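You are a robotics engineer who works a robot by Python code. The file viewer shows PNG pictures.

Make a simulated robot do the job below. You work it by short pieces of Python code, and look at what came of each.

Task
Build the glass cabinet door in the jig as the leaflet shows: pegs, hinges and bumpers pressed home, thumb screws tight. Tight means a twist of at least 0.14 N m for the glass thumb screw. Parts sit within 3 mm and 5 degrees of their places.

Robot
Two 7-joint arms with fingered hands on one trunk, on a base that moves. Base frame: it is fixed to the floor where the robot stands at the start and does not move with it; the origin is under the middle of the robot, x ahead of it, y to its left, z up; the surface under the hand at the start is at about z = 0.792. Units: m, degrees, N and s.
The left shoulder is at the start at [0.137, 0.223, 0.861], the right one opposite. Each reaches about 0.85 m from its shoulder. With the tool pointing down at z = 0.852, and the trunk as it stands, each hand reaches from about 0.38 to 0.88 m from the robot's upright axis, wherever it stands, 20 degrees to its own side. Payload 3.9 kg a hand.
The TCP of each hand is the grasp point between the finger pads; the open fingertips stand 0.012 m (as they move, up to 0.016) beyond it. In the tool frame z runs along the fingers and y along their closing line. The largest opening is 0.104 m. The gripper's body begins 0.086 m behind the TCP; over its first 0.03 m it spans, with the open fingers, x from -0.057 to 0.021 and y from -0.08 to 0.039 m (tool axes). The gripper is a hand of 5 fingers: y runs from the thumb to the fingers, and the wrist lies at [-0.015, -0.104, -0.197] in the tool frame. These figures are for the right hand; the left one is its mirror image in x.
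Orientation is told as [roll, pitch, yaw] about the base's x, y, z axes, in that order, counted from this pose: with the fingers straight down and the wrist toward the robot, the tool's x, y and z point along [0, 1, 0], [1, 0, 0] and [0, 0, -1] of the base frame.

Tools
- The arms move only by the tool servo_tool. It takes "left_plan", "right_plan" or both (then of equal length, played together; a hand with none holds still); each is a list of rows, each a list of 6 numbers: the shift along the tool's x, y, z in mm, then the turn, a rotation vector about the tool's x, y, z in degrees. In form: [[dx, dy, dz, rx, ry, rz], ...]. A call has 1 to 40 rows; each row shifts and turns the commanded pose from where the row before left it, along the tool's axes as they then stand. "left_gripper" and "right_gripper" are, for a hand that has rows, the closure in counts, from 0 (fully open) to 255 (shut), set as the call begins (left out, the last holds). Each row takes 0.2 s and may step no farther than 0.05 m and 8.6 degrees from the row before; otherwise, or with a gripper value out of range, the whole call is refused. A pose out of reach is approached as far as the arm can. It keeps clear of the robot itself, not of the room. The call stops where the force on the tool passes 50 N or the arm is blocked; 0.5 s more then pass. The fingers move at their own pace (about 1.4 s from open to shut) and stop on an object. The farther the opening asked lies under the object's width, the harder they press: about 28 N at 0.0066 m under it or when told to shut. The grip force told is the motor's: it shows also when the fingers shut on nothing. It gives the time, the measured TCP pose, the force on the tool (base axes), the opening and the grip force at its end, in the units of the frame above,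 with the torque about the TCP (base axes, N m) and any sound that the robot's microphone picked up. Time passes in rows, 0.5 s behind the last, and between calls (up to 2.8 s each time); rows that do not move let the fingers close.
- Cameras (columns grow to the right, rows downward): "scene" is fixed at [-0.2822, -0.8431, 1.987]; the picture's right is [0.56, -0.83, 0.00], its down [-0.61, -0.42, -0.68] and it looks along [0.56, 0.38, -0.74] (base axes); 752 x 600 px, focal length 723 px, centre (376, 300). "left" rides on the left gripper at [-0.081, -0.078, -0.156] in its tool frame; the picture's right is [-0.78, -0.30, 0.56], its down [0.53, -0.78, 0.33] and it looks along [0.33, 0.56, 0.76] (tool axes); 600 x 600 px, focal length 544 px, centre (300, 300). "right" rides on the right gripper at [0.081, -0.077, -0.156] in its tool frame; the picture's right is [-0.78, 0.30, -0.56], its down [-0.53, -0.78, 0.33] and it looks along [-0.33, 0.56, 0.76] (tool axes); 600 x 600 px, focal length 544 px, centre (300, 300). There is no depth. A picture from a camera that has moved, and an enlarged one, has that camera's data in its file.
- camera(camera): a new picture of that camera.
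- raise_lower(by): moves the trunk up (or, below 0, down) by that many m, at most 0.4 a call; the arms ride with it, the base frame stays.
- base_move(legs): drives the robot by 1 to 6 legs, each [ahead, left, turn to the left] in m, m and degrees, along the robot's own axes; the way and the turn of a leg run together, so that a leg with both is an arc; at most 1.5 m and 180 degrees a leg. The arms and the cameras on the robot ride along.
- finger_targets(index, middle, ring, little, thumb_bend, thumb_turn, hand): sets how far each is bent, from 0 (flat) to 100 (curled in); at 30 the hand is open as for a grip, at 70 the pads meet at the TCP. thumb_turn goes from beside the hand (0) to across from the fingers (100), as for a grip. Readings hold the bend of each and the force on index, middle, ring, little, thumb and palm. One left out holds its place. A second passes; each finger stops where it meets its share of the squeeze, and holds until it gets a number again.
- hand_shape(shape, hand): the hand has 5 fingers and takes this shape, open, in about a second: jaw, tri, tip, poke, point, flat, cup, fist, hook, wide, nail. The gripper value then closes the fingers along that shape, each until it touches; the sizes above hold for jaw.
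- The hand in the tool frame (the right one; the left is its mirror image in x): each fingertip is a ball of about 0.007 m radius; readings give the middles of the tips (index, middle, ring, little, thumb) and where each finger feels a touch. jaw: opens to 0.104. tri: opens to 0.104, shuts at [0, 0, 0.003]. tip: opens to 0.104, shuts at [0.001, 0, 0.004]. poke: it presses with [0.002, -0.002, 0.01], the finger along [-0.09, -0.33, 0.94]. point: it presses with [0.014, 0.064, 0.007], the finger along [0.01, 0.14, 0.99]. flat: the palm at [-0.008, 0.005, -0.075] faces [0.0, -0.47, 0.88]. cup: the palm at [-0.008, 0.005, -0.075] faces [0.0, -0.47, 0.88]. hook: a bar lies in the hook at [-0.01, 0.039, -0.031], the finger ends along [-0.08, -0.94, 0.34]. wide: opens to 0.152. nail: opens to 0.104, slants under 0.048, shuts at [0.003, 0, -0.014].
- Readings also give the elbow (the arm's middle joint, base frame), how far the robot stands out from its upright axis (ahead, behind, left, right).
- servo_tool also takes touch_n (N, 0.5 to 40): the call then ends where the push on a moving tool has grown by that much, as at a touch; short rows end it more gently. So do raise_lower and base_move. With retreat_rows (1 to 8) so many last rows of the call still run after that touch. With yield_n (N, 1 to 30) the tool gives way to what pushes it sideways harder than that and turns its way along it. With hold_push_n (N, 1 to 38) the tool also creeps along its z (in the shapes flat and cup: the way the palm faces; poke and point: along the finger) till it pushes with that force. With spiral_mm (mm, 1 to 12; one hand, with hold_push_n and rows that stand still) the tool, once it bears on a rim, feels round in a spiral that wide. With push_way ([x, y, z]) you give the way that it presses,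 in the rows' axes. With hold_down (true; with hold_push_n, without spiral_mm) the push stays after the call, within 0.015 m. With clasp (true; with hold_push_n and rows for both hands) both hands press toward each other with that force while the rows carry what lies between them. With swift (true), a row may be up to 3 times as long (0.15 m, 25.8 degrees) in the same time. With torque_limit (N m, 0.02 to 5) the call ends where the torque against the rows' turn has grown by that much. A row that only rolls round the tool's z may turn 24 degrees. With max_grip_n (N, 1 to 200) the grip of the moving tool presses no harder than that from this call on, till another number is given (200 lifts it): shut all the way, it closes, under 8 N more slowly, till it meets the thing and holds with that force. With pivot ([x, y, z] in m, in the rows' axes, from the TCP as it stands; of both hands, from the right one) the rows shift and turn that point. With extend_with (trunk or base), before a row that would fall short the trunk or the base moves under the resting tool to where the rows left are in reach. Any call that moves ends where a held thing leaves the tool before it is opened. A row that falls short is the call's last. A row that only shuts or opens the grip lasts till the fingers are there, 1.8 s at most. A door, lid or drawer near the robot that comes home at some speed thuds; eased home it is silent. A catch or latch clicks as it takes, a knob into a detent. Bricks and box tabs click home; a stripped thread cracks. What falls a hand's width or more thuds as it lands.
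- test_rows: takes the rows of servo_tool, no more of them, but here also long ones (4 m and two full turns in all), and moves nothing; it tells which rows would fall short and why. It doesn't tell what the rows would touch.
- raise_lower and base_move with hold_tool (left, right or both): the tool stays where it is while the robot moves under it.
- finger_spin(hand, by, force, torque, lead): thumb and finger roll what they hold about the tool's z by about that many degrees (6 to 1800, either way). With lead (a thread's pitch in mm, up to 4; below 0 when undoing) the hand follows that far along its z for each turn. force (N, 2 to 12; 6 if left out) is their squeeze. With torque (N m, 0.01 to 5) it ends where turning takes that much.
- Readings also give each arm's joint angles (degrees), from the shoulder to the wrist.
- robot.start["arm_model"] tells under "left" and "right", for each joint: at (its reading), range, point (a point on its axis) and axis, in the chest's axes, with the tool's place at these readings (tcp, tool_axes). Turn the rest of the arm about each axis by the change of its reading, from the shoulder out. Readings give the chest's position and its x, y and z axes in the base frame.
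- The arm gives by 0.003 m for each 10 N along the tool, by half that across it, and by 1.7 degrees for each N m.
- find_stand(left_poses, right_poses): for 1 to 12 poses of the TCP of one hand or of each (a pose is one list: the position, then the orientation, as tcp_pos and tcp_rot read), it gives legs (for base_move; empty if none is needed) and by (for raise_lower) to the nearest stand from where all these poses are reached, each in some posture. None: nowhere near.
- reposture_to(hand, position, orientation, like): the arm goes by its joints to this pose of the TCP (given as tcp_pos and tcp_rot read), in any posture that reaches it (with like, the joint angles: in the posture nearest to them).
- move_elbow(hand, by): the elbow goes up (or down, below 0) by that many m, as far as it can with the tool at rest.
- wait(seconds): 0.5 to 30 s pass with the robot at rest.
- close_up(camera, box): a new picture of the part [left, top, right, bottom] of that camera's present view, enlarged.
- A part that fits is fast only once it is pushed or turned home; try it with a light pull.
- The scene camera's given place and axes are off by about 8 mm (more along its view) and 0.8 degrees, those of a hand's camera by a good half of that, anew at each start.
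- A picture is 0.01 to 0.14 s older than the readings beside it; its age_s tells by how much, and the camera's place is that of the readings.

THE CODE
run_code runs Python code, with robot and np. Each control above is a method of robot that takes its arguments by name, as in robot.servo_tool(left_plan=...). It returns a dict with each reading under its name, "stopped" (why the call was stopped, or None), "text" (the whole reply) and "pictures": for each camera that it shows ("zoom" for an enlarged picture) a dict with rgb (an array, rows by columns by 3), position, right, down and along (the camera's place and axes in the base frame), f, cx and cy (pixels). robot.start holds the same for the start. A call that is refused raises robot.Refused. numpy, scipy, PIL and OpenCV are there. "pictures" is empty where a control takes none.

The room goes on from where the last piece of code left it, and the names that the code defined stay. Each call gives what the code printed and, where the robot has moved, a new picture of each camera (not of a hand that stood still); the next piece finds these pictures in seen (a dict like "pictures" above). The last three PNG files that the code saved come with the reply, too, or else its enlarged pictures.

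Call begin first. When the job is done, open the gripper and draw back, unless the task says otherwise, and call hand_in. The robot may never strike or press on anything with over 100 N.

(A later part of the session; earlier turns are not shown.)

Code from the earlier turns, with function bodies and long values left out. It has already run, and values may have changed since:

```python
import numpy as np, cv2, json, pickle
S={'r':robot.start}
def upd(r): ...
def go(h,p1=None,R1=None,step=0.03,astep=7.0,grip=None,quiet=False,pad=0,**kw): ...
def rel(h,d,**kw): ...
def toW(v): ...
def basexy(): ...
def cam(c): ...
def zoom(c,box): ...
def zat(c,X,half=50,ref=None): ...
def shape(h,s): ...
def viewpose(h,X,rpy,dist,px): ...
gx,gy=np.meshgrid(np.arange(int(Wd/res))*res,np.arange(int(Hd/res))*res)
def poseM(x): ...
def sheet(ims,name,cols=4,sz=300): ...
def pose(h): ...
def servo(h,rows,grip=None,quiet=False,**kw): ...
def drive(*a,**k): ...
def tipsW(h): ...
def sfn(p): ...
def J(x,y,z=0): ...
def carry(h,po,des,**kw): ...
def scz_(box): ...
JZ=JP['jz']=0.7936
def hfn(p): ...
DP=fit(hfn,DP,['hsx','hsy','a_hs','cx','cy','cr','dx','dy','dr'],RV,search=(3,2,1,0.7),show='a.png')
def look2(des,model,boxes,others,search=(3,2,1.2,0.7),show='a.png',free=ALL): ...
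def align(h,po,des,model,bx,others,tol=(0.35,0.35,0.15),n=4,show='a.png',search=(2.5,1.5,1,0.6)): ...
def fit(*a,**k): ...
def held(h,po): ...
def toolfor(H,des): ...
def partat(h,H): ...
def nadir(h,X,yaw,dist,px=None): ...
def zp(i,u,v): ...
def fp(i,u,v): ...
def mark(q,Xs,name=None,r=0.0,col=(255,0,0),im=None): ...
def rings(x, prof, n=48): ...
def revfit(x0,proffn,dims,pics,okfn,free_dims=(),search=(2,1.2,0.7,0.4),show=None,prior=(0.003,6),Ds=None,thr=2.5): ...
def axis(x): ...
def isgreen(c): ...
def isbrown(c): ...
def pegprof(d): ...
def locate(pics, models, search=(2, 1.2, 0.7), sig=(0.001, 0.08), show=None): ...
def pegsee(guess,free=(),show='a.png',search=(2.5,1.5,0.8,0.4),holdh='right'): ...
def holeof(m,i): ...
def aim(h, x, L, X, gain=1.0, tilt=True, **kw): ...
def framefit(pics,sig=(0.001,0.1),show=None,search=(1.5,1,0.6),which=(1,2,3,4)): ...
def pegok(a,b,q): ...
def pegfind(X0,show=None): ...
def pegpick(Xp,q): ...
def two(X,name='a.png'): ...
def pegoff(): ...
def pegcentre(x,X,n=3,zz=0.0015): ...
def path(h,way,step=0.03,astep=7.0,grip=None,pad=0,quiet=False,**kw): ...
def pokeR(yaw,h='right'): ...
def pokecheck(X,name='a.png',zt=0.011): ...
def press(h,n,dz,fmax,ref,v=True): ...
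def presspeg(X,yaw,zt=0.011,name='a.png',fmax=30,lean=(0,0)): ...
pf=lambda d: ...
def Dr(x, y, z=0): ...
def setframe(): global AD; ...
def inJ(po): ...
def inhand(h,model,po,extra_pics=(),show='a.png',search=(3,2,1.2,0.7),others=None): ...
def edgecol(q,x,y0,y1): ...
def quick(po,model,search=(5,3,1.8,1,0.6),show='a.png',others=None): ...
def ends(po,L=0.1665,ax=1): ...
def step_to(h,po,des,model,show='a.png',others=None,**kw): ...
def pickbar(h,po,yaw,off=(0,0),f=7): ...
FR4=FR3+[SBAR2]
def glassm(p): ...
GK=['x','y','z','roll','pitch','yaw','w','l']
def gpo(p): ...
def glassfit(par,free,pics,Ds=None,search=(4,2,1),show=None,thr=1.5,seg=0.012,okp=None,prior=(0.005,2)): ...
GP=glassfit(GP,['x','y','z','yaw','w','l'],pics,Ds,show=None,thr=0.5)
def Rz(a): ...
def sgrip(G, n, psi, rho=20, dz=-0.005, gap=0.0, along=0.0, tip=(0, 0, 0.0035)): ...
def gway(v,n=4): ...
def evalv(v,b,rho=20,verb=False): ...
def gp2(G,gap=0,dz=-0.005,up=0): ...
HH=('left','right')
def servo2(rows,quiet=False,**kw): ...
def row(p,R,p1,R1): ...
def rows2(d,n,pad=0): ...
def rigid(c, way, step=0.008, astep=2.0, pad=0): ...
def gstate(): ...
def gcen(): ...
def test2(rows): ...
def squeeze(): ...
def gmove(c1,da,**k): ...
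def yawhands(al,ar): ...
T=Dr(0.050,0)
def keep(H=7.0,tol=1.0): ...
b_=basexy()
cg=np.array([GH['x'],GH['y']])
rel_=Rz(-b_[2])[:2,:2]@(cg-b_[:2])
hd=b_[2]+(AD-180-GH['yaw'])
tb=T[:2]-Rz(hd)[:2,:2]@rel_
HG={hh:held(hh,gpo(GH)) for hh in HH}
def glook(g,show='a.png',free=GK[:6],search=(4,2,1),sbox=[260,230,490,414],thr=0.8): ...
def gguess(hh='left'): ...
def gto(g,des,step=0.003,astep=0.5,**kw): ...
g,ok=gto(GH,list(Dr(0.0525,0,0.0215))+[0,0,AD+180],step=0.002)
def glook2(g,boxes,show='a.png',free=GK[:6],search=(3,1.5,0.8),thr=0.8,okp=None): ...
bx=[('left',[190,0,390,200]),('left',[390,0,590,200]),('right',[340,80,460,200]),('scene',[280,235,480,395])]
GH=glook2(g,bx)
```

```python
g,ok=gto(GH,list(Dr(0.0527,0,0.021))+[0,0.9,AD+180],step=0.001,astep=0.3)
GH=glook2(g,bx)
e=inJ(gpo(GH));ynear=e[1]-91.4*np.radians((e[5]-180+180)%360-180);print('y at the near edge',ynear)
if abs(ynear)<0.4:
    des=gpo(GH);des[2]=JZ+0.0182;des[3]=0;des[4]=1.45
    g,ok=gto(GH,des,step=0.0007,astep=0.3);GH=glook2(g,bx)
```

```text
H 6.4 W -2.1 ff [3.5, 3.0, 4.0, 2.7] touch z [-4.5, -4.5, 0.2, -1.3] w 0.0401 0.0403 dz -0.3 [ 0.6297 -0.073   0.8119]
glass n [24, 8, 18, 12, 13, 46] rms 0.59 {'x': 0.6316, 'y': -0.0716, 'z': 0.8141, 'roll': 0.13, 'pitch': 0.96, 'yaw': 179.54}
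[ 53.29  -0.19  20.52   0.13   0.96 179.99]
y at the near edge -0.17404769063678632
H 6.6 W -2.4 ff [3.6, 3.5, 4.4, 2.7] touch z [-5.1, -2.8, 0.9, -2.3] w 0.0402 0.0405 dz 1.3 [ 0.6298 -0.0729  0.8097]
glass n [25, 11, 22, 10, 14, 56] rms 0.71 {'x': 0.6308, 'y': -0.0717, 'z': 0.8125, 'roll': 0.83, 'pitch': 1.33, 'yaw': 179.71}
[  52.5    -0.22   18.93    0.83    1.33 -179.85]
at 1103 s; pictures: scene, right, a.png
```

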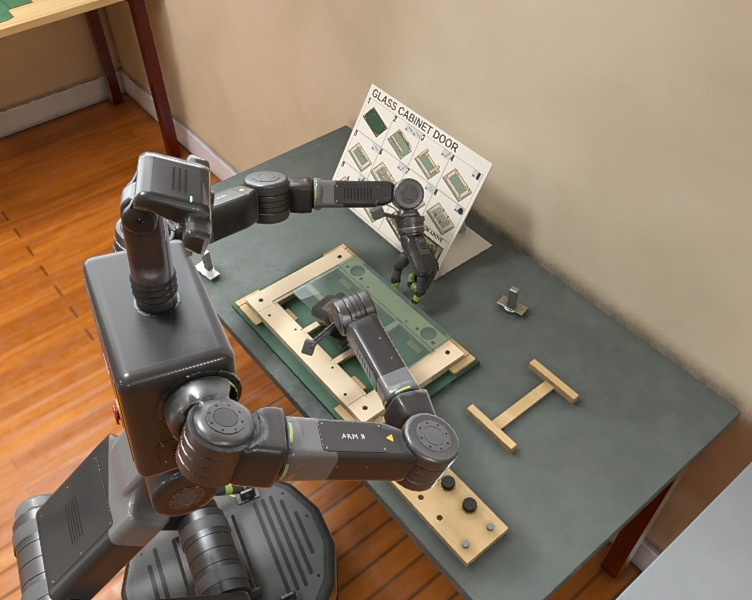

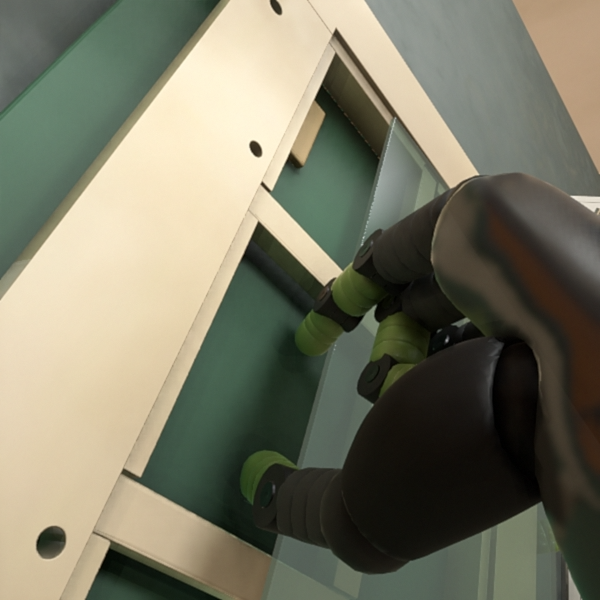

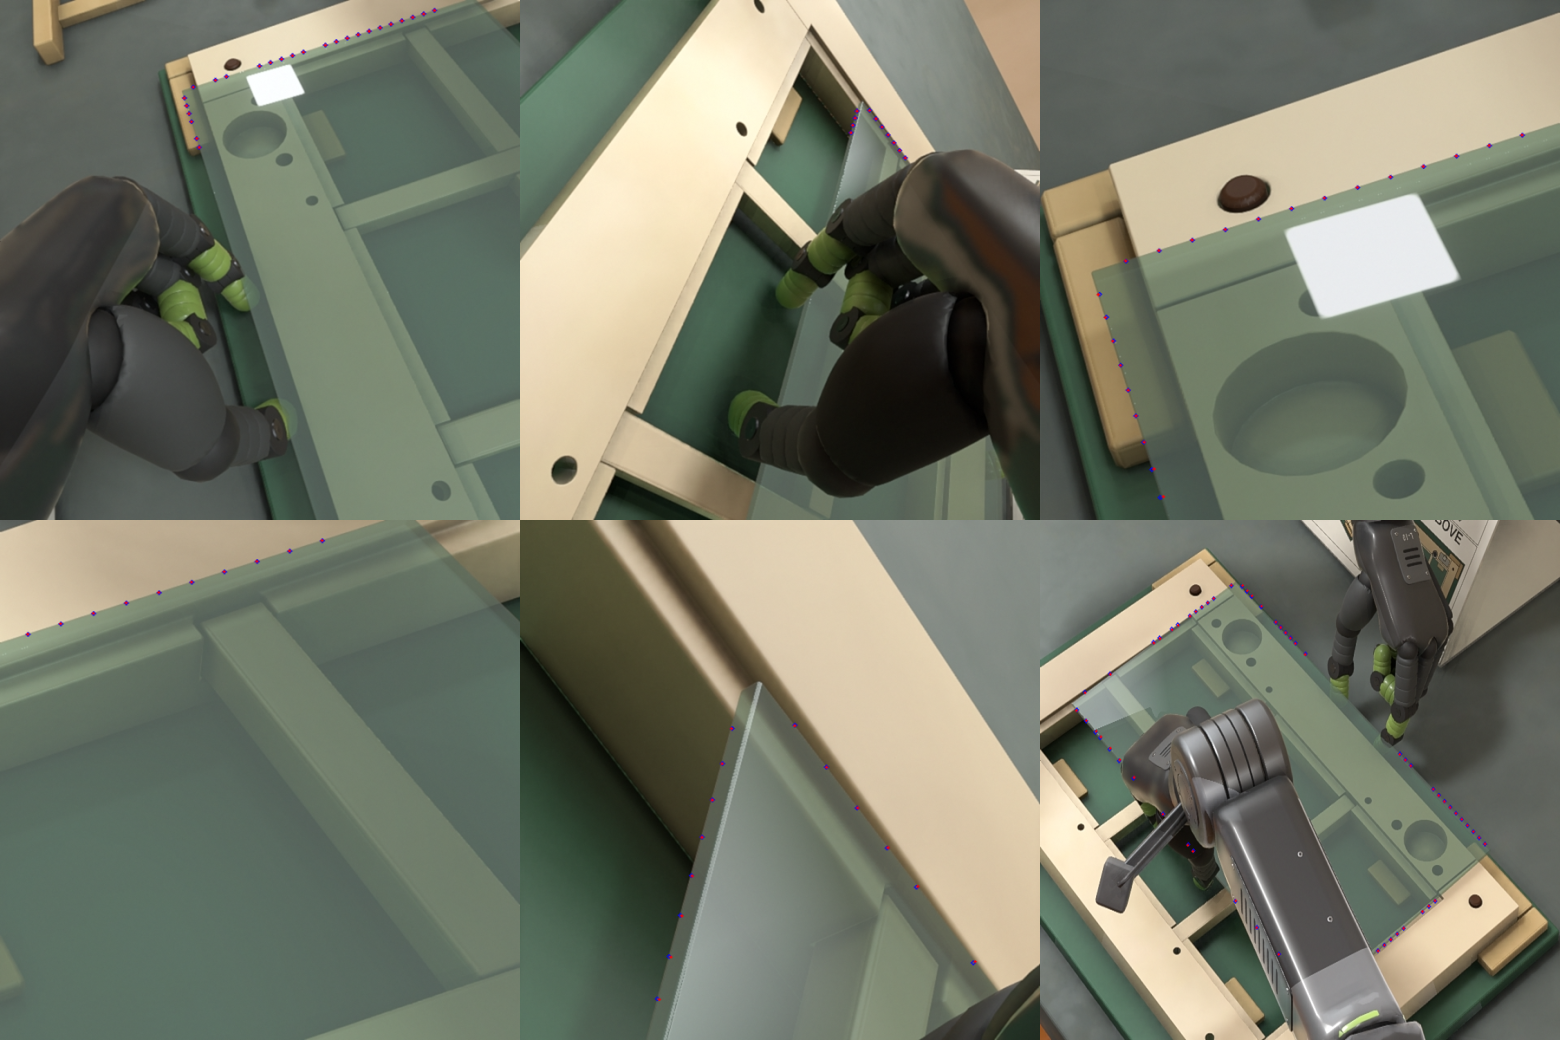

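```python
r=servo2(rows2({hh:[0,0.0007,0] for hh in HH},2,3),quiet=True);keep()
g=dict(GH);g['y']+=0.0007;g['roll']=0.4
GH=glook2(g,bx)
```

```text
H 7.8 W -1.9 ff [4.1, 3.8, 4.6, 3.1] touch z [-4.5, -4.1, 0.0, -2.9] w 0.0402 0.0405 dz 1.6 [ 0.6298 -0.0723  0.8096]
glass n [25, 10, 19, 10, 13, 63] rms 0.77 {'x': 0.6311, 'y': -0.0716, 'z': 0.8126, 'roll': 0.64, 'pitch': 0.96, 'yaw': 179.56}
[  52.82   -0.13   19.02    0.64    0.96 -180.  ]
at 1104 s; pictures: scene, a.png
```

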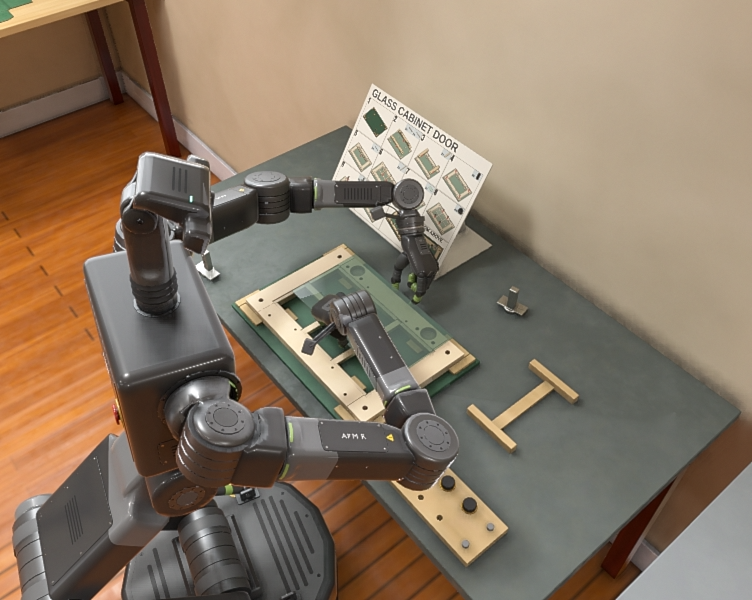

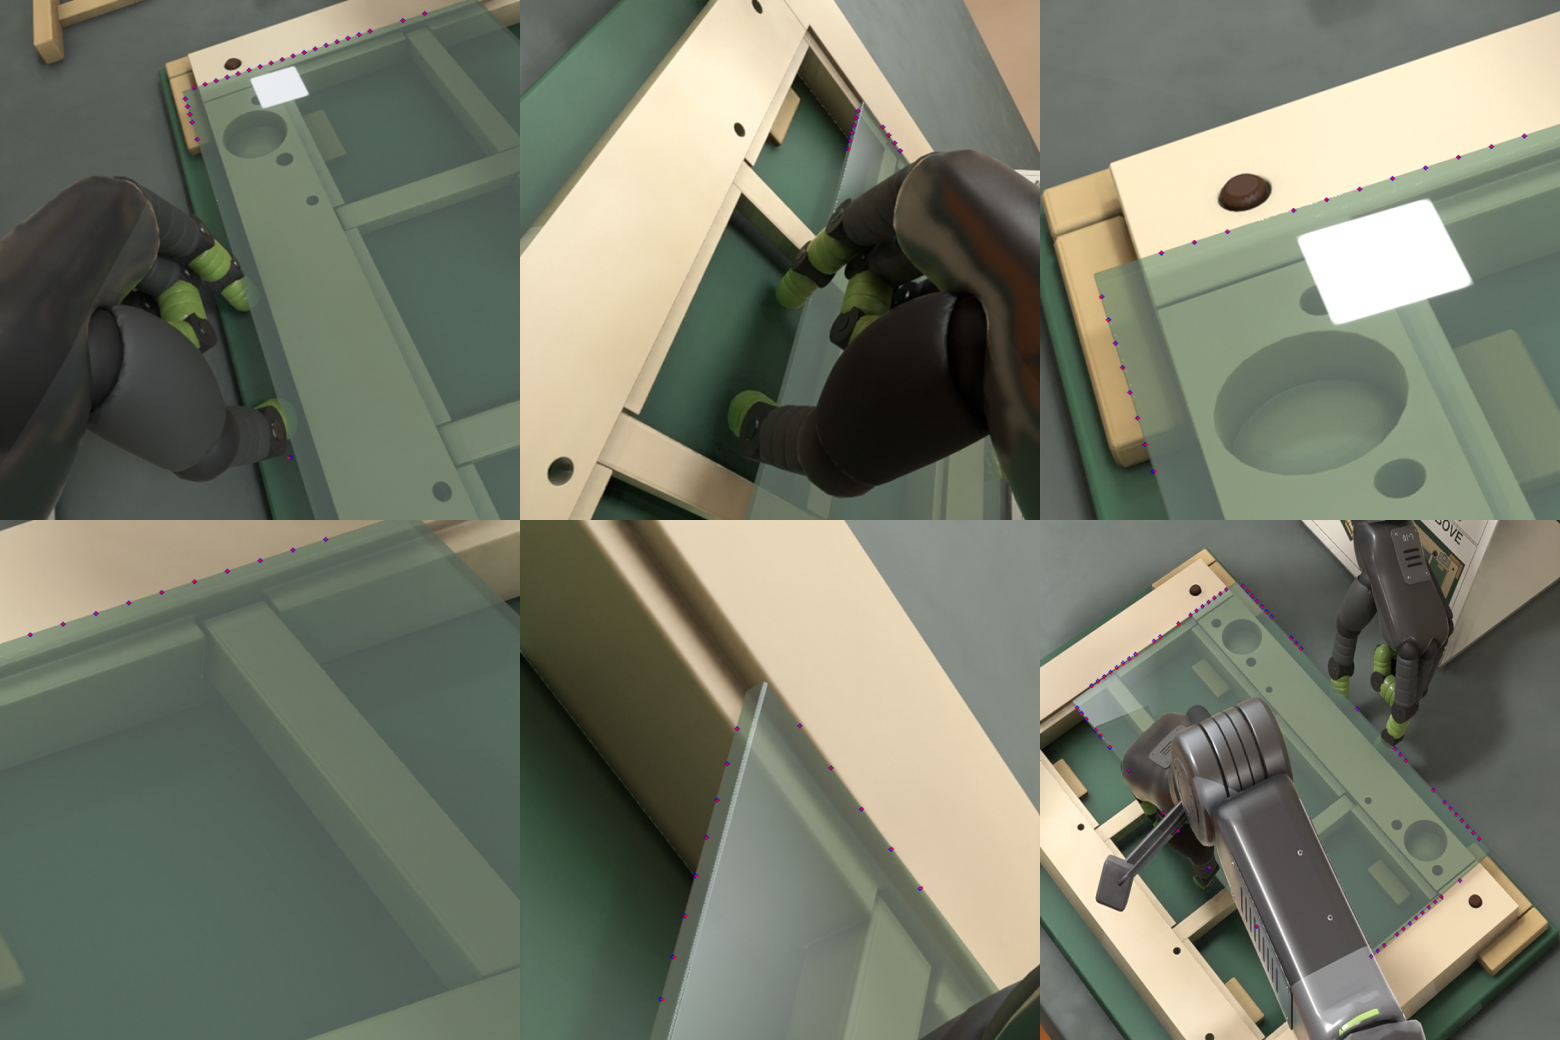

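```python
gstate()
r=servo2(rows2({hh:[0,0.0004,-0.002] for hh in HH},4,3),quiet=True);gstate()
g=dict(GH);g['y']+=0.0003;g['roll']=0.3;g['z']-=0.001
GH=glook2(g,bx)
```

```text
left F [ 7.92 -0.42 -2.16] [ 7.6 -0.2 -2.6] ff [4.1, 0.1, 0.0, 0.0, 3.8, 0.0] tips [[1.1, 29.0, 4.4], [4.4, -27.9, 3.0]] touch [[-5.3, 32.2, -4.5], None, None, None, [-3.4, -30.6, -4.1]]
right F [-7.72  0.41  0.22] [-7.   0.2 -0.1] ff [4.6, 0.1, 0.0, 0.0, 3.1, 0.1] tips [[2.8, 26.4, 4.2], [3.0, -27.1, 2.0]] touch [[-2.9, 27.7, 0.0], None, None, None, [-4.3, -29.3, -2.9]]
TCP distance 0.1867
left F [ 6.44 -1.03 -0.82] [ 6.7 -0.7 -0.7] ff [3.8, 0.0, 0.1, 0.0, 3.3, 0.0] tips [[1.1, 29.0, 4.4], [4.4, -27.9, 3.0]] touch [[-4.6, 33.2, -4.4], None, None, None, [-3.0, -31.1, -3.8]]
right F [-6.32 -0.18 -0.14] [-5.7  0.1 -0.2] ff [3.4, 0.0, 0.0, 0.1, 2.4, 0.0] tips [[2.8, 26.4, 4.2], [3.0, -27.1, 2.0]] touch [[-2.9, 29.0, -1.3], None, None, None, [-4.8, -30.7, -3.0]]
TCP distance 0.1861
glass n [27, 10, 22, 9, 13, 62] rms 0.75 {'x': 0.6315, 'y': -0.0715, 'z': 0.8115, 'roll': 0.76, 'pitch': 0.58, 'yaw': 179.4}
[ 53.24  -0.03  17.93   0.76   0.58 179.85]
at 1105 s; pictures: scene, a.png
```

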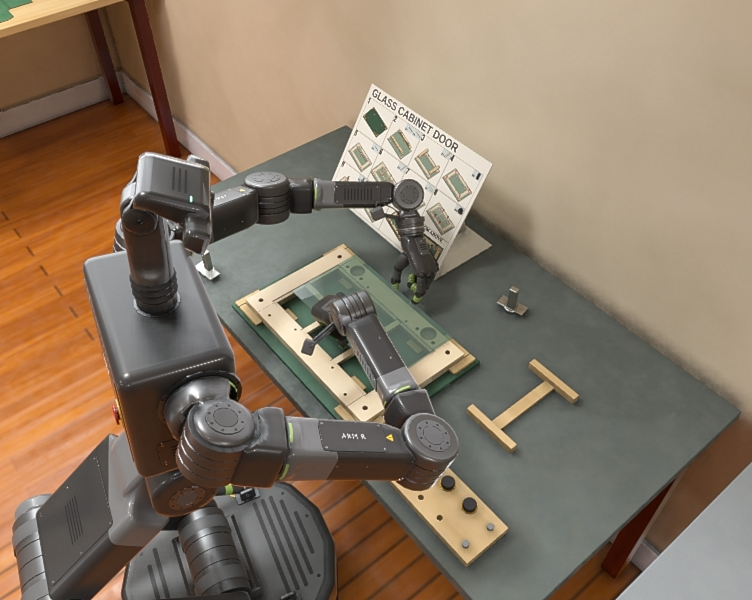

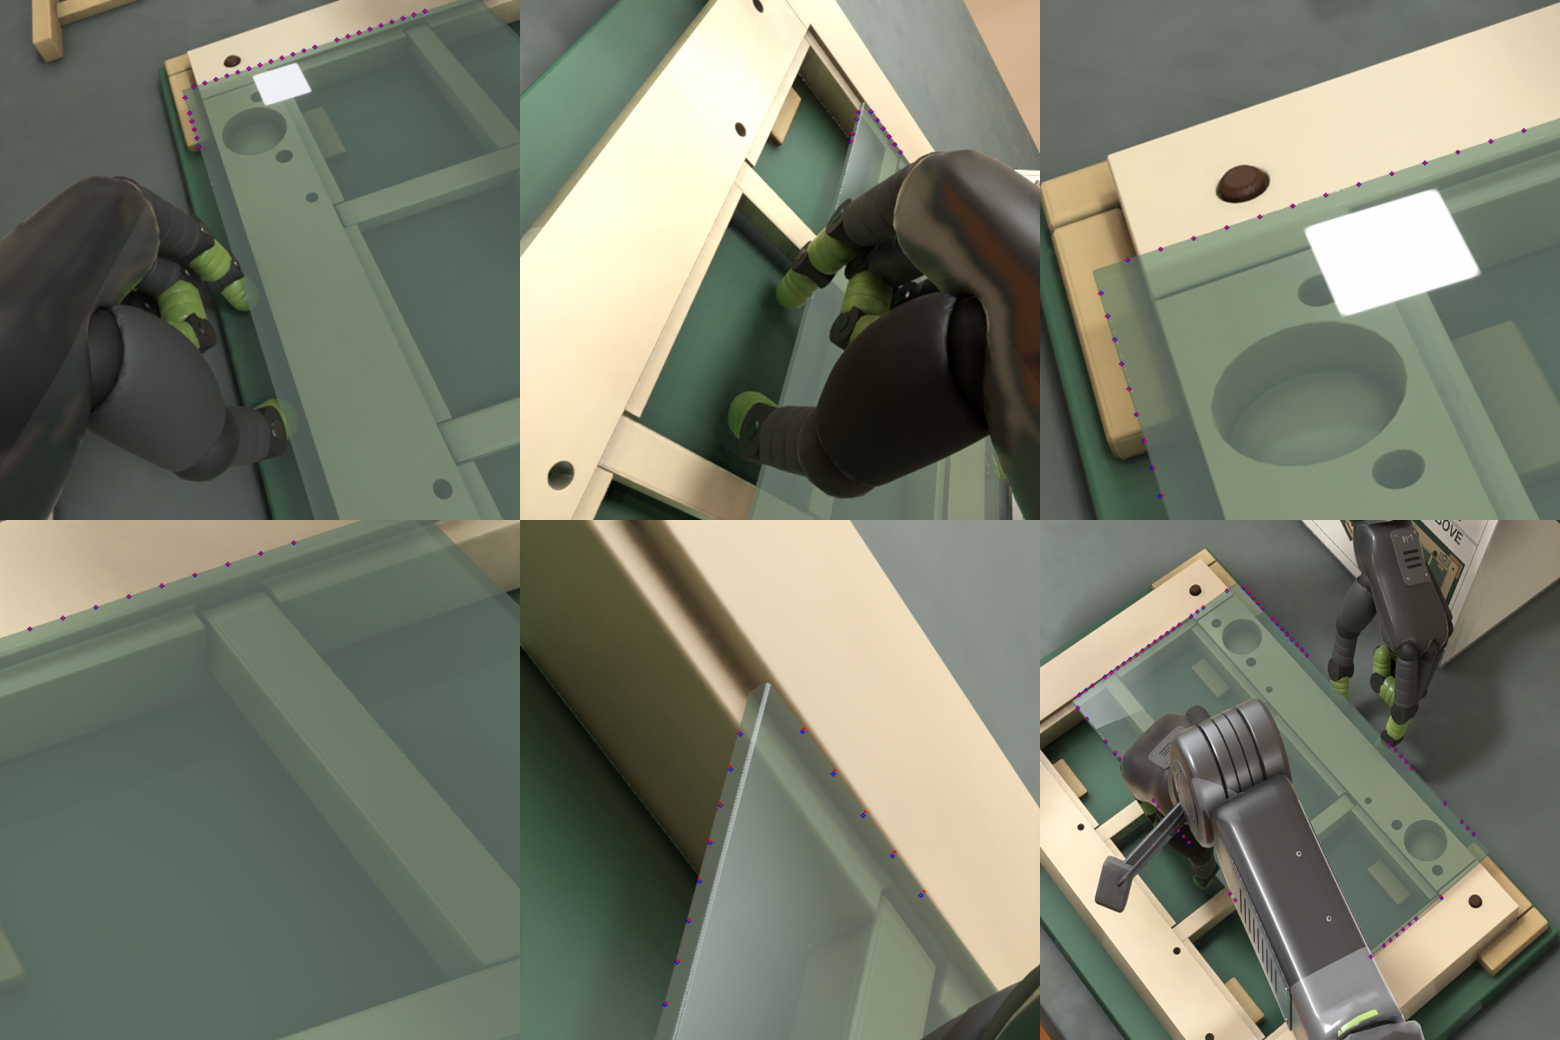

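```python
r=servo2(rows2({hh:[0,0,-0.001] for hh in HH},2,2),quiet=True);gstate()
r=servo2(rows2({'left':[0.013,0,0],'right':[-0.013,0,0]},13,3),quiet=True);gstate()
r=servo2(rows2({'left':[0.004,0,0.04],'right':[-0.004,0,0.04]},8,1),quiet=True)
g=dict(GH)
GH=glook(g)
```

```text
left F [ 6.74 -0.49 -0.61] [ 6.7  0.7 -0.7] ff [3.7, 0.0, 0.0, 0.0, 3.2, 0.0] tips [[1.1, 29.0, 4.4], [4.1, -28.7, 2.7]] touch [[-5.0, 33.0, -6.4], None, None, None, [-3.4, -32.5, -3.7]]
right F [-5.08 -0.03  0.62] [-7.1  0.9  2.1] ff [3.2, 0.0, 0.0, 0.0, 2.7, 0.0] tips [[1.4, 26.0, 3.7], [1.9, -27.8, 1.7]] touch [[-2.4, 28.3, -2.6], None, None, None, [-4.0, -30.0, -3.3]]
TCP distance 0.1875
left F [-0.12 -0.27 -0.06] [-0.1 -0.2 -0.2] ff [0.0, 0.1, 0.0, 0.0, 0.0, 0.0] tips [[-0.1, 28.6, 3.9], [-0.1, -29.5, 2.7]] touch [[-5.0, 33.0, -6.4], None, None, None, [-3.4, -32.5, -3.7]]
right F [-0.17  0.05 -0.21] [ 0.7 -0.2  1.1] ff [0.0, 0.1, 0.0, 0.1, 0.1, 0.0] tips [[-0.4, 28.7, 4.0], [-0.1, -29.8, 2.8]] touch [[-2.4, 28.3, -2.6], None, None, None, [-4.0, -30.0, -3.3]]
TCP distance 0.2081
glass n [12, 7, 44] rms 0.74 {'x': 0.6316, 'y': -0.071, 'z': 0.8113, 'roll': 0.31, 'pitch': 0.04, 'yaw': 179.24}
[ 53.35   0.47  17.69   0.31   0.04 179.68]
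at 1113 s; pictures: scene, right, left, a.png
```

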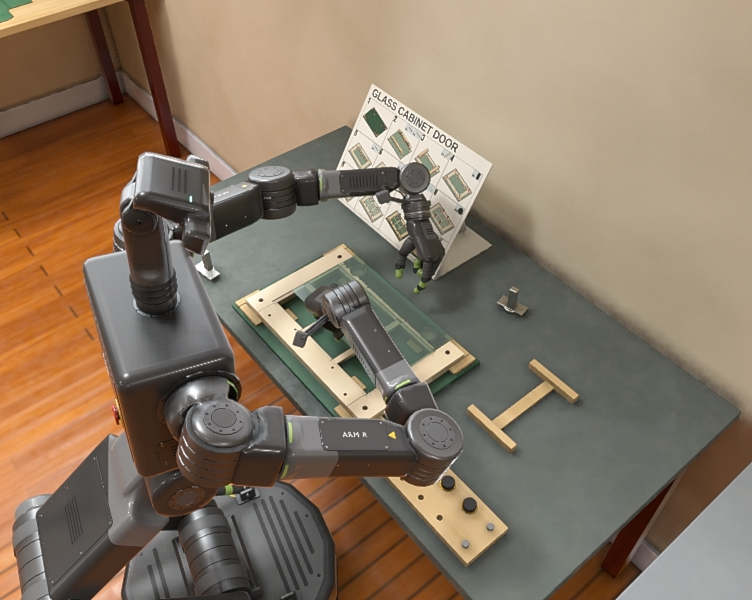

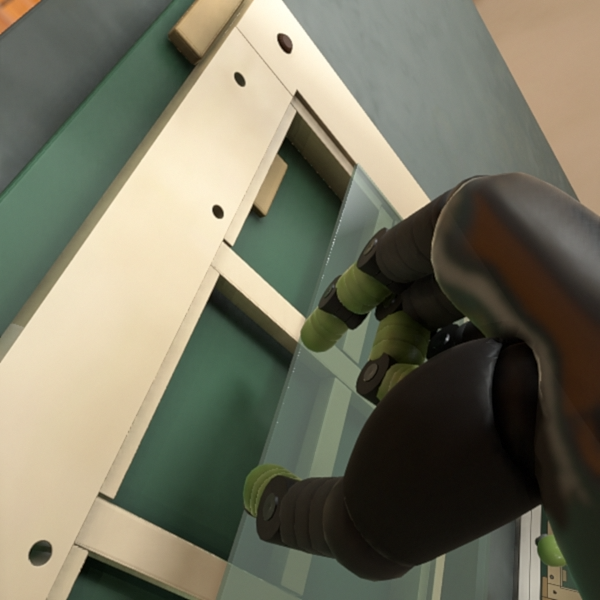

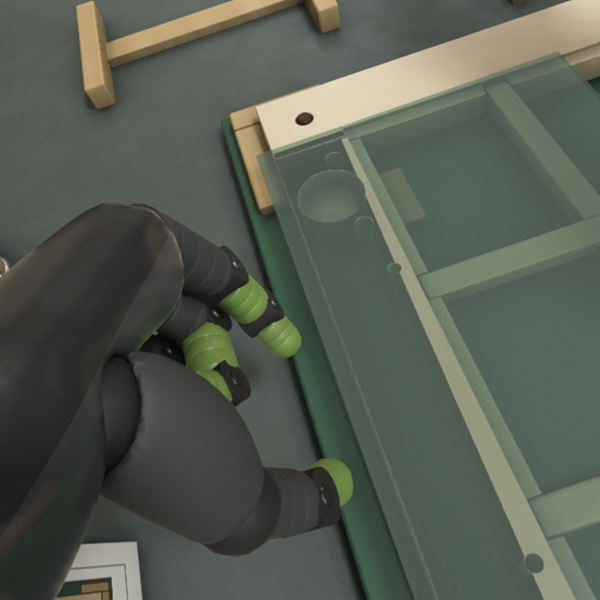

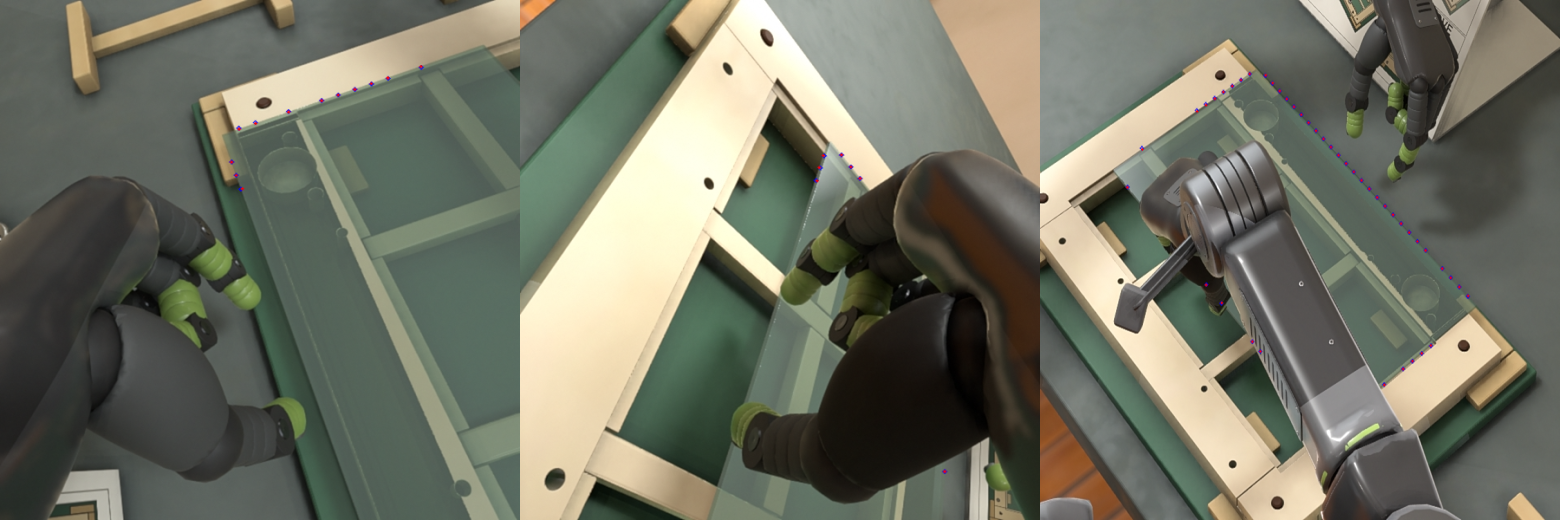

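```python
P=viewpose('right',Dr(-0.03,-0.12,0.018),[0,0,70],0.34,(190,200));print(P)
path('right',[(pose('right')[0]+[0,-0.03,0.06],None),(P,[0,0,70])],quiet=True)
go('left',Dr(0.03,0,0.09),[0,0,-90.5],quiet=True)
shape('left','wide');print(np.round(S['left_fingertips'],4).tolist(),S['left_bend'])
qr=cam('right');sheet([zat('right',Dr(-0.038,-0.166,0.018),45,qr),zat('right',Dr(0.09,-0.166,0.018),45,qr),zat('right',Dr(-0.038,0.166,0.018),45,qr)],'a.png',3,520)
```

```text
[ 0.55133747 -0.33623674  0.92897847]
L p=[0.607, -0.0715, 0.8845] rot=[-0.1, 0.1, -90.6] F=[-0.2, 0.4, -0.3] T=[-0.02, 0.05, -0.01] w=0.1469 g=0.1 ff=[0.0, 0.0, 0.1, 0.1, 0.0, 0.0] None 
[[-0.0058, 0.0806, -0.0128], [0.0109, 0.0775, -0.0097], [0.0293, 0.077, -0.0132], [0.0465, 0.0689, -0.0279], [0.0007, -0.0812, -0.0128]] [15.0, 20.0, 18.0, 14.0, 0.0, 100.0]
at 1119 s; pictures: scene, right, left, a.png
```

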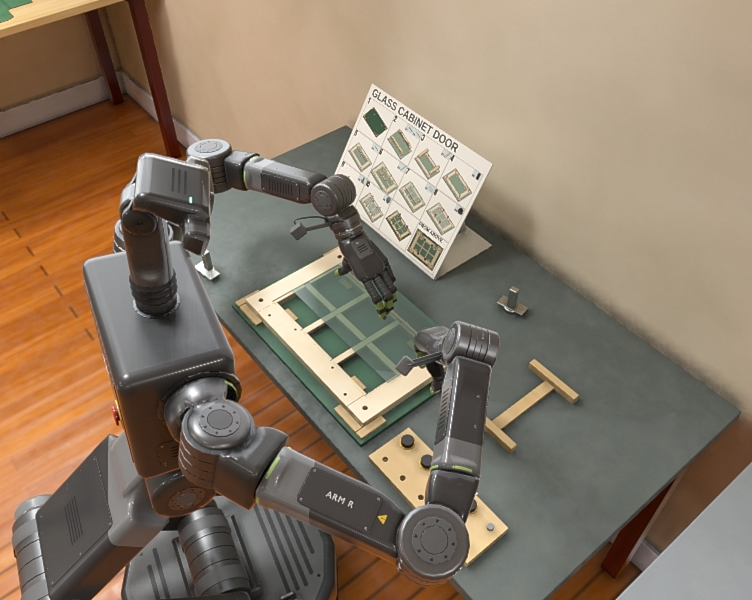

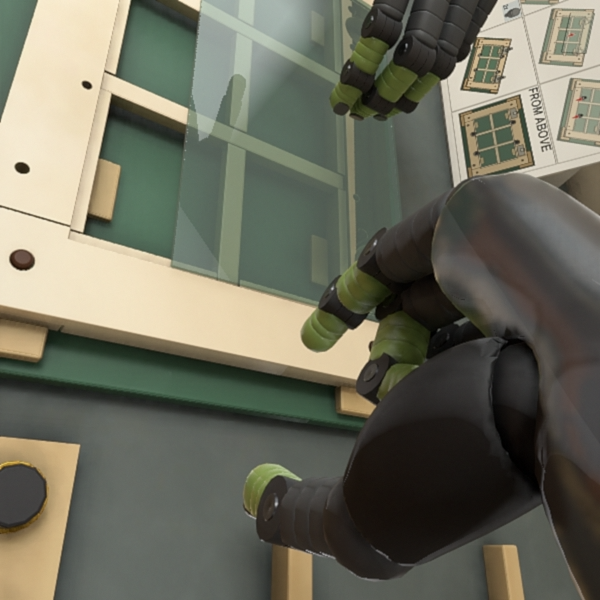

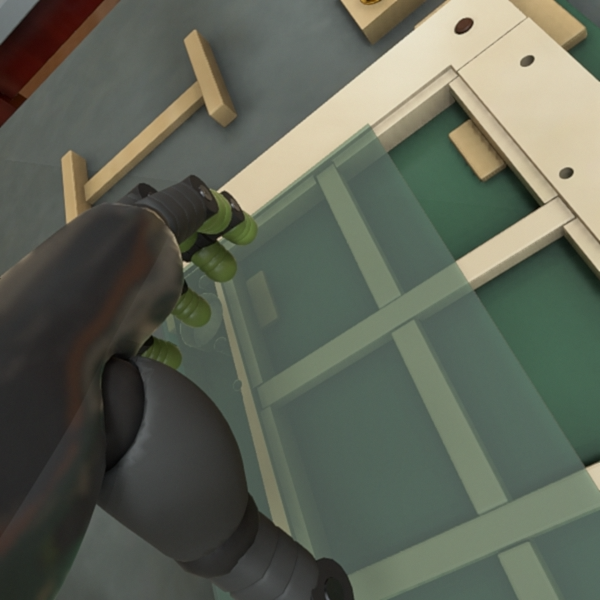

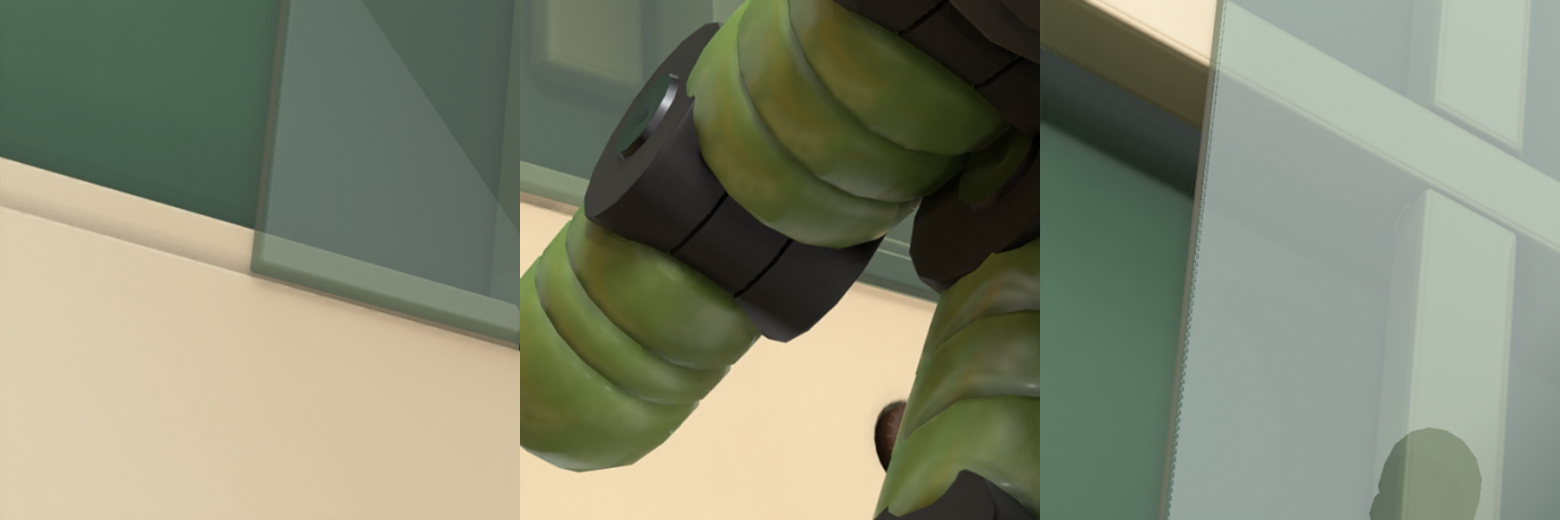

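```python
ql=cam('left');sheet([zat('left',Dr(-0.03,-0.166,0.018),45,ql),zoom('left',[230,120,380,270]),scz_([285,270,335,310])],'a.png',3,520)
```

```text
at 1119 s; pictures: a.png
```

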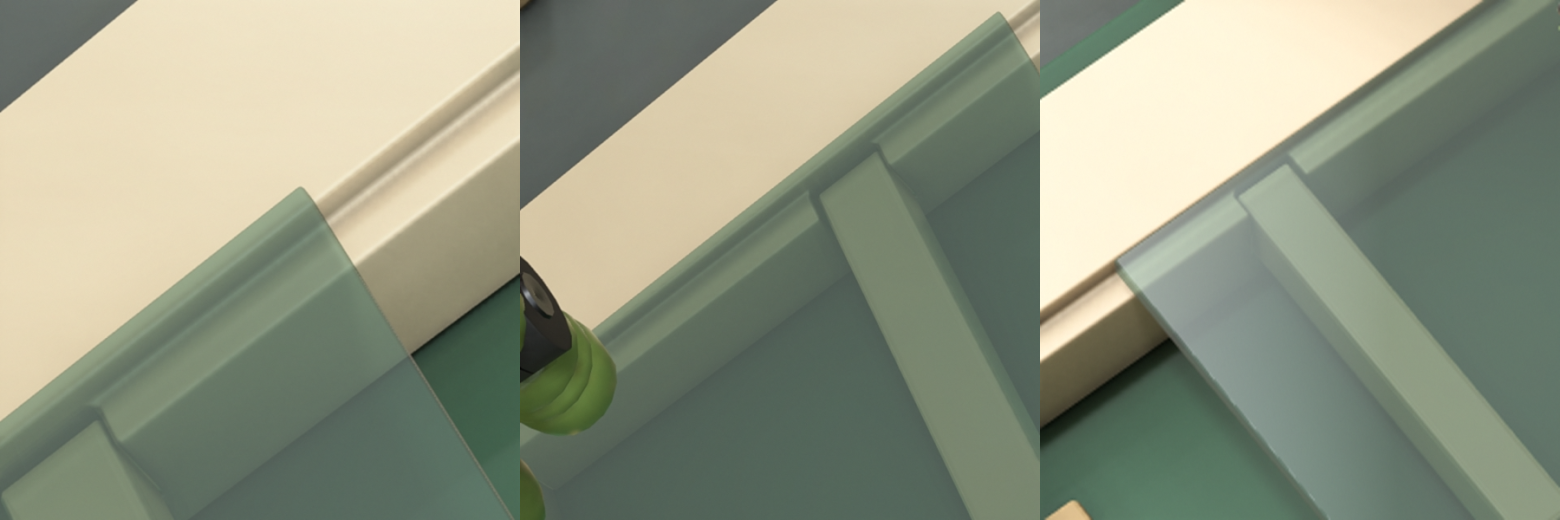

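```python
g=dict(GH);g.update(z=JZ+0.0185,roll=0,pitch=0)
bx=[('left',[230,100,400,270]),('left',[420,250,600,430]),('right',[140,180,300,340]),('right',[140,0,320,180]),('scene',[280,235,380,315]),('scene',[280,235,480,395])]
for fr in (['x','y','yaw'],['x','y','yaw','w','l','z']):
    g1_=glook2(g,bx,free=fr)
print(DP['rl'],DP['rw'])
```

```text
glass n [31, 17, 12, 8, 16, 16, 10, 24] rms 0.93 {'x': 0.632, 'y': -0.0712, 'yaw': 179.93}
[  53.69    0.27   18.5     0.      0.   -179.62]
glass n [26, 33, 12, 12, 18, 18, 27, 52] rms 0.86 {'x': 0.6307, 'y': -0.0723, 'yaw': 179.98, 'w': 0.1807, 'l': 0.3304, 'z': 0.8125}
[  52.44   -0.89   18.87    0.      0.   -179.58]
0.09229356209593835 0.007029142364140168
at 1119 s; pictures: a.png
```

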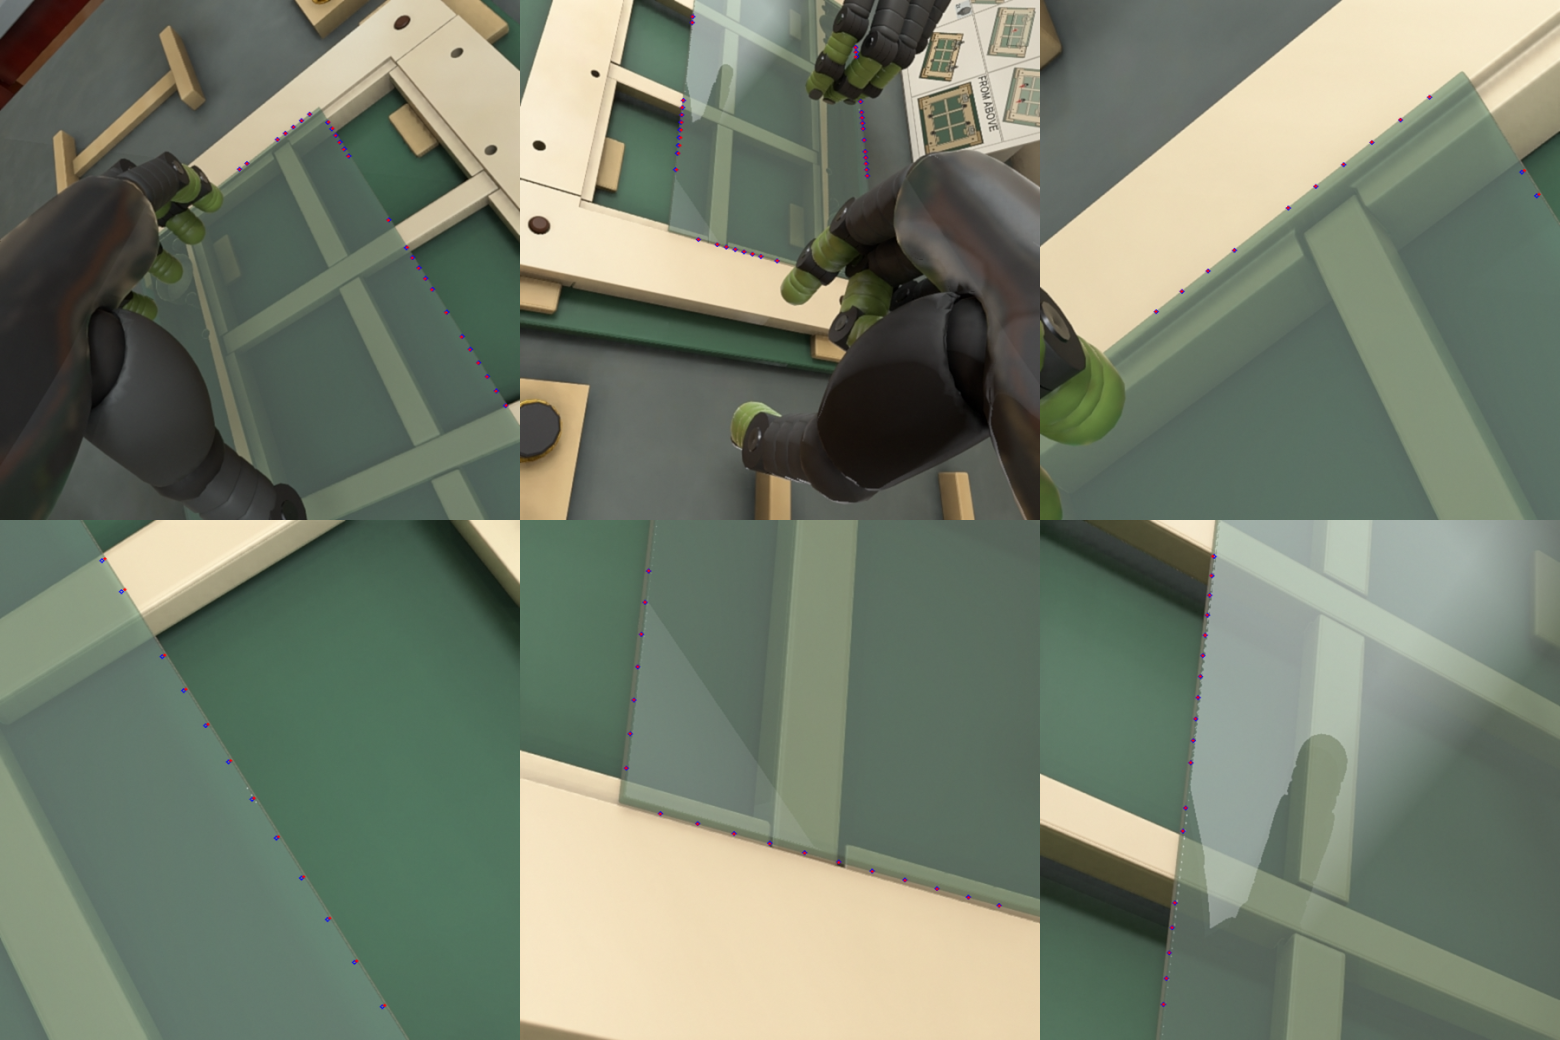

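```python
h='left'
go(h,Dr(0.0,0.0,0.0215+0.003),[0,-0.8,-90.5],step=0.012,pad=1,quiet=True)
r=rel(h,[0,0,-0.012],step=0.001,touch_n=4);print(S['left_touch'])
r=servo(h,[[0]*6]*8,hold_push_n=10);print(S['left_touch'])
p,R=pose(h)
r=go(h,p+[-0.012,0.002,0],Rz(-0.5)@R,step=0.001,hold_push_n=10,pad=3)
def gcorners():
    ql=cam('left');qr=cam('right');x=gx-0.0914
    sheet([zat('left',Dr(x,-0.166,0.018),45,ql),zat('right',Dr(x,-0.166,0.018),45,qr),zat('scene',Dr(x+0.01,0.166,0.018),20)],'a.png',3,520)
gx=0.046;gcorners()
```

```text
L p=[0.578, -0.0708, 0.8059] rot=[0.1, -0.8, -90.6] F=[-0.1, -0.3, 2.1] T=[0.02, -0.04, -0.01] w=0.1514 g=0.0 ff=[0.0, 0.8, 0.1, 0.1, 1.5, 0.0]  
[None, [0.0084, 0.0882, -0.0069], None, None, [0.0002, -0.0841, -0.0096]]
L p=[0.5786, -0.0724, 0.806] rot=[0.5, -1.5, -90.7] F=[-0.7, 2.0, 9.7] T=[-0.17, -0.05, -0.08] w=0.1514 g=0.1 ff=[0.0, 5.9, 0.0, 0.0, 3.7, 0.0]  
[None, [0.0129, 0.0882, -0.0067], None, None, [0.0003, -0.0835, -0.008]]
L p=[0.5691, -0.0722, 0.8068] rot=[0.7, -1.6, -90.9] F=[3.1, 1.1, 9.6] T=[-0.41, -0.03, 0.13] w=0.1515 g=0.1 ff=[0.0, 7.0, 0.0, 0.1, 2.6, 0.1]
at 1130 s; pictures: scene, left, a.png
```

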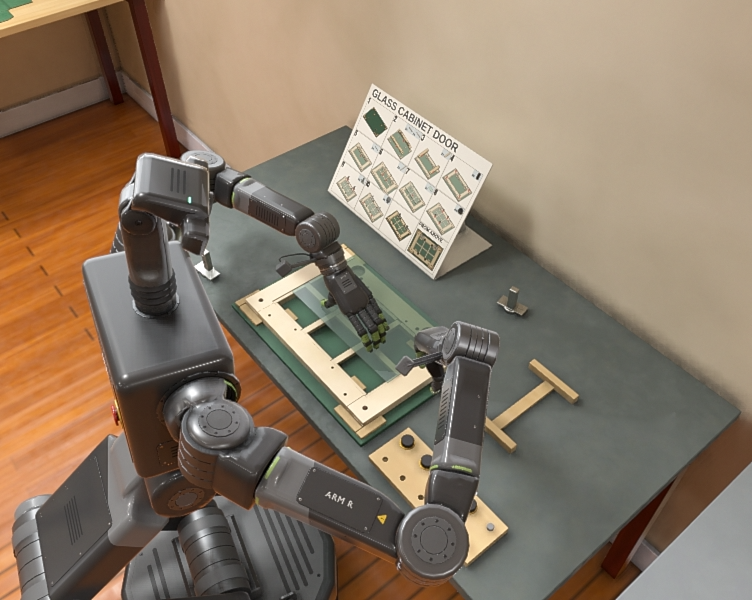

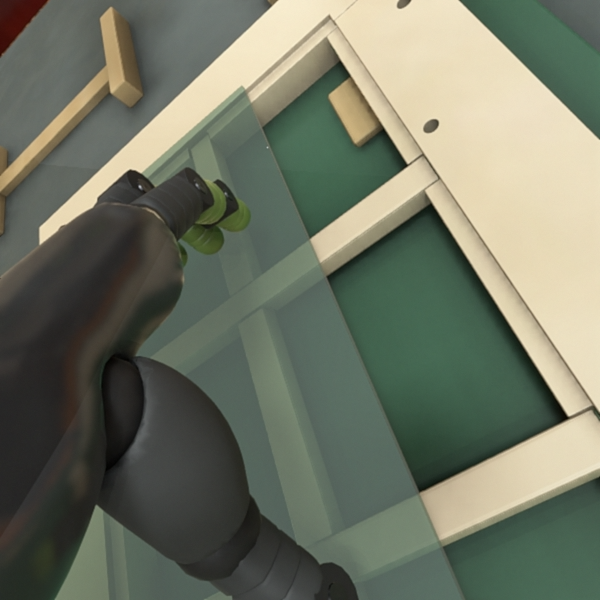

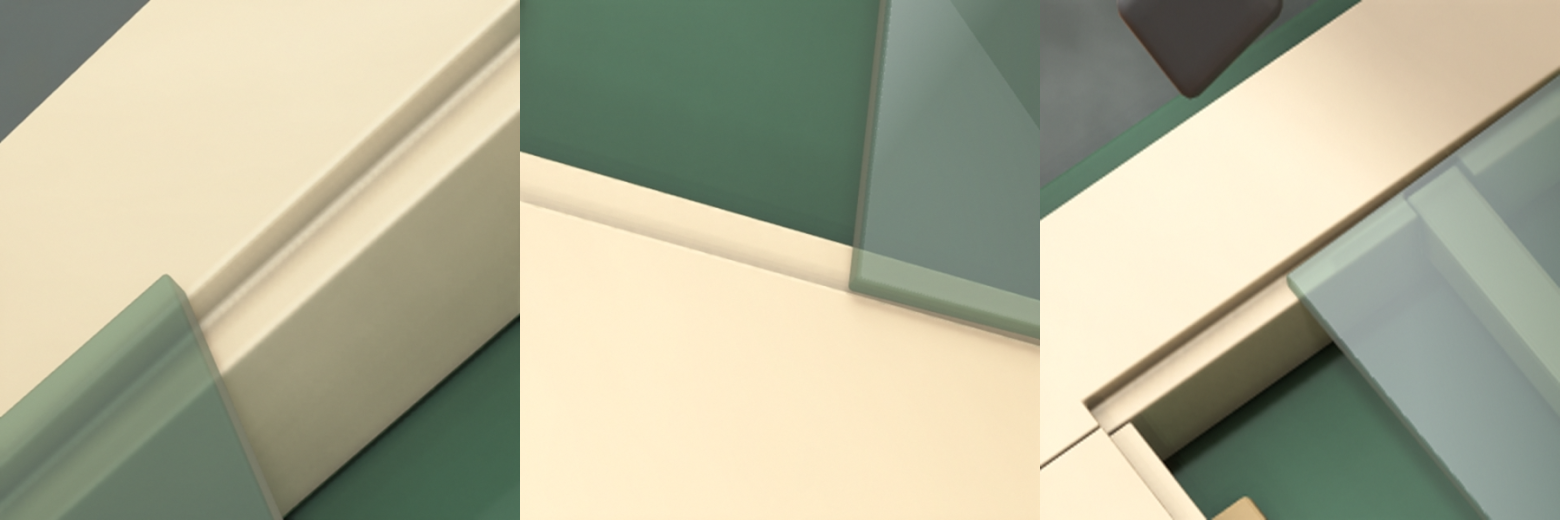

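```python
upd(robot.wait(seconds=0.6));print(np.round(np.array(S['left_fingertips'])*1e3,1).tolist(),S['left_touch'],toW(S['left_mean force']),S['left_bend'])
sheet([zoom('right',[280,40,440,200]),scz_([315,275,395,355])],'a.png',2,600)
```

```text
[[-6.2, 83.4, -14.5], [10.9, 83.4, -14.0], [27.8, 83.5, -16.9], [44.3, 76.2, -35.8], [0.3, -84.5, -16.0]] [None, [0.0128, 0.0871, -0.0063], None, None, [0.0002, -0.0832, -0.0086]] [ 1.70099166 -0.49012996  8.94      ] [14.0, 16.0, 13.0, 0.0, 0.0, 100.0]
at 1130 s; pictures: scene, a.png
```

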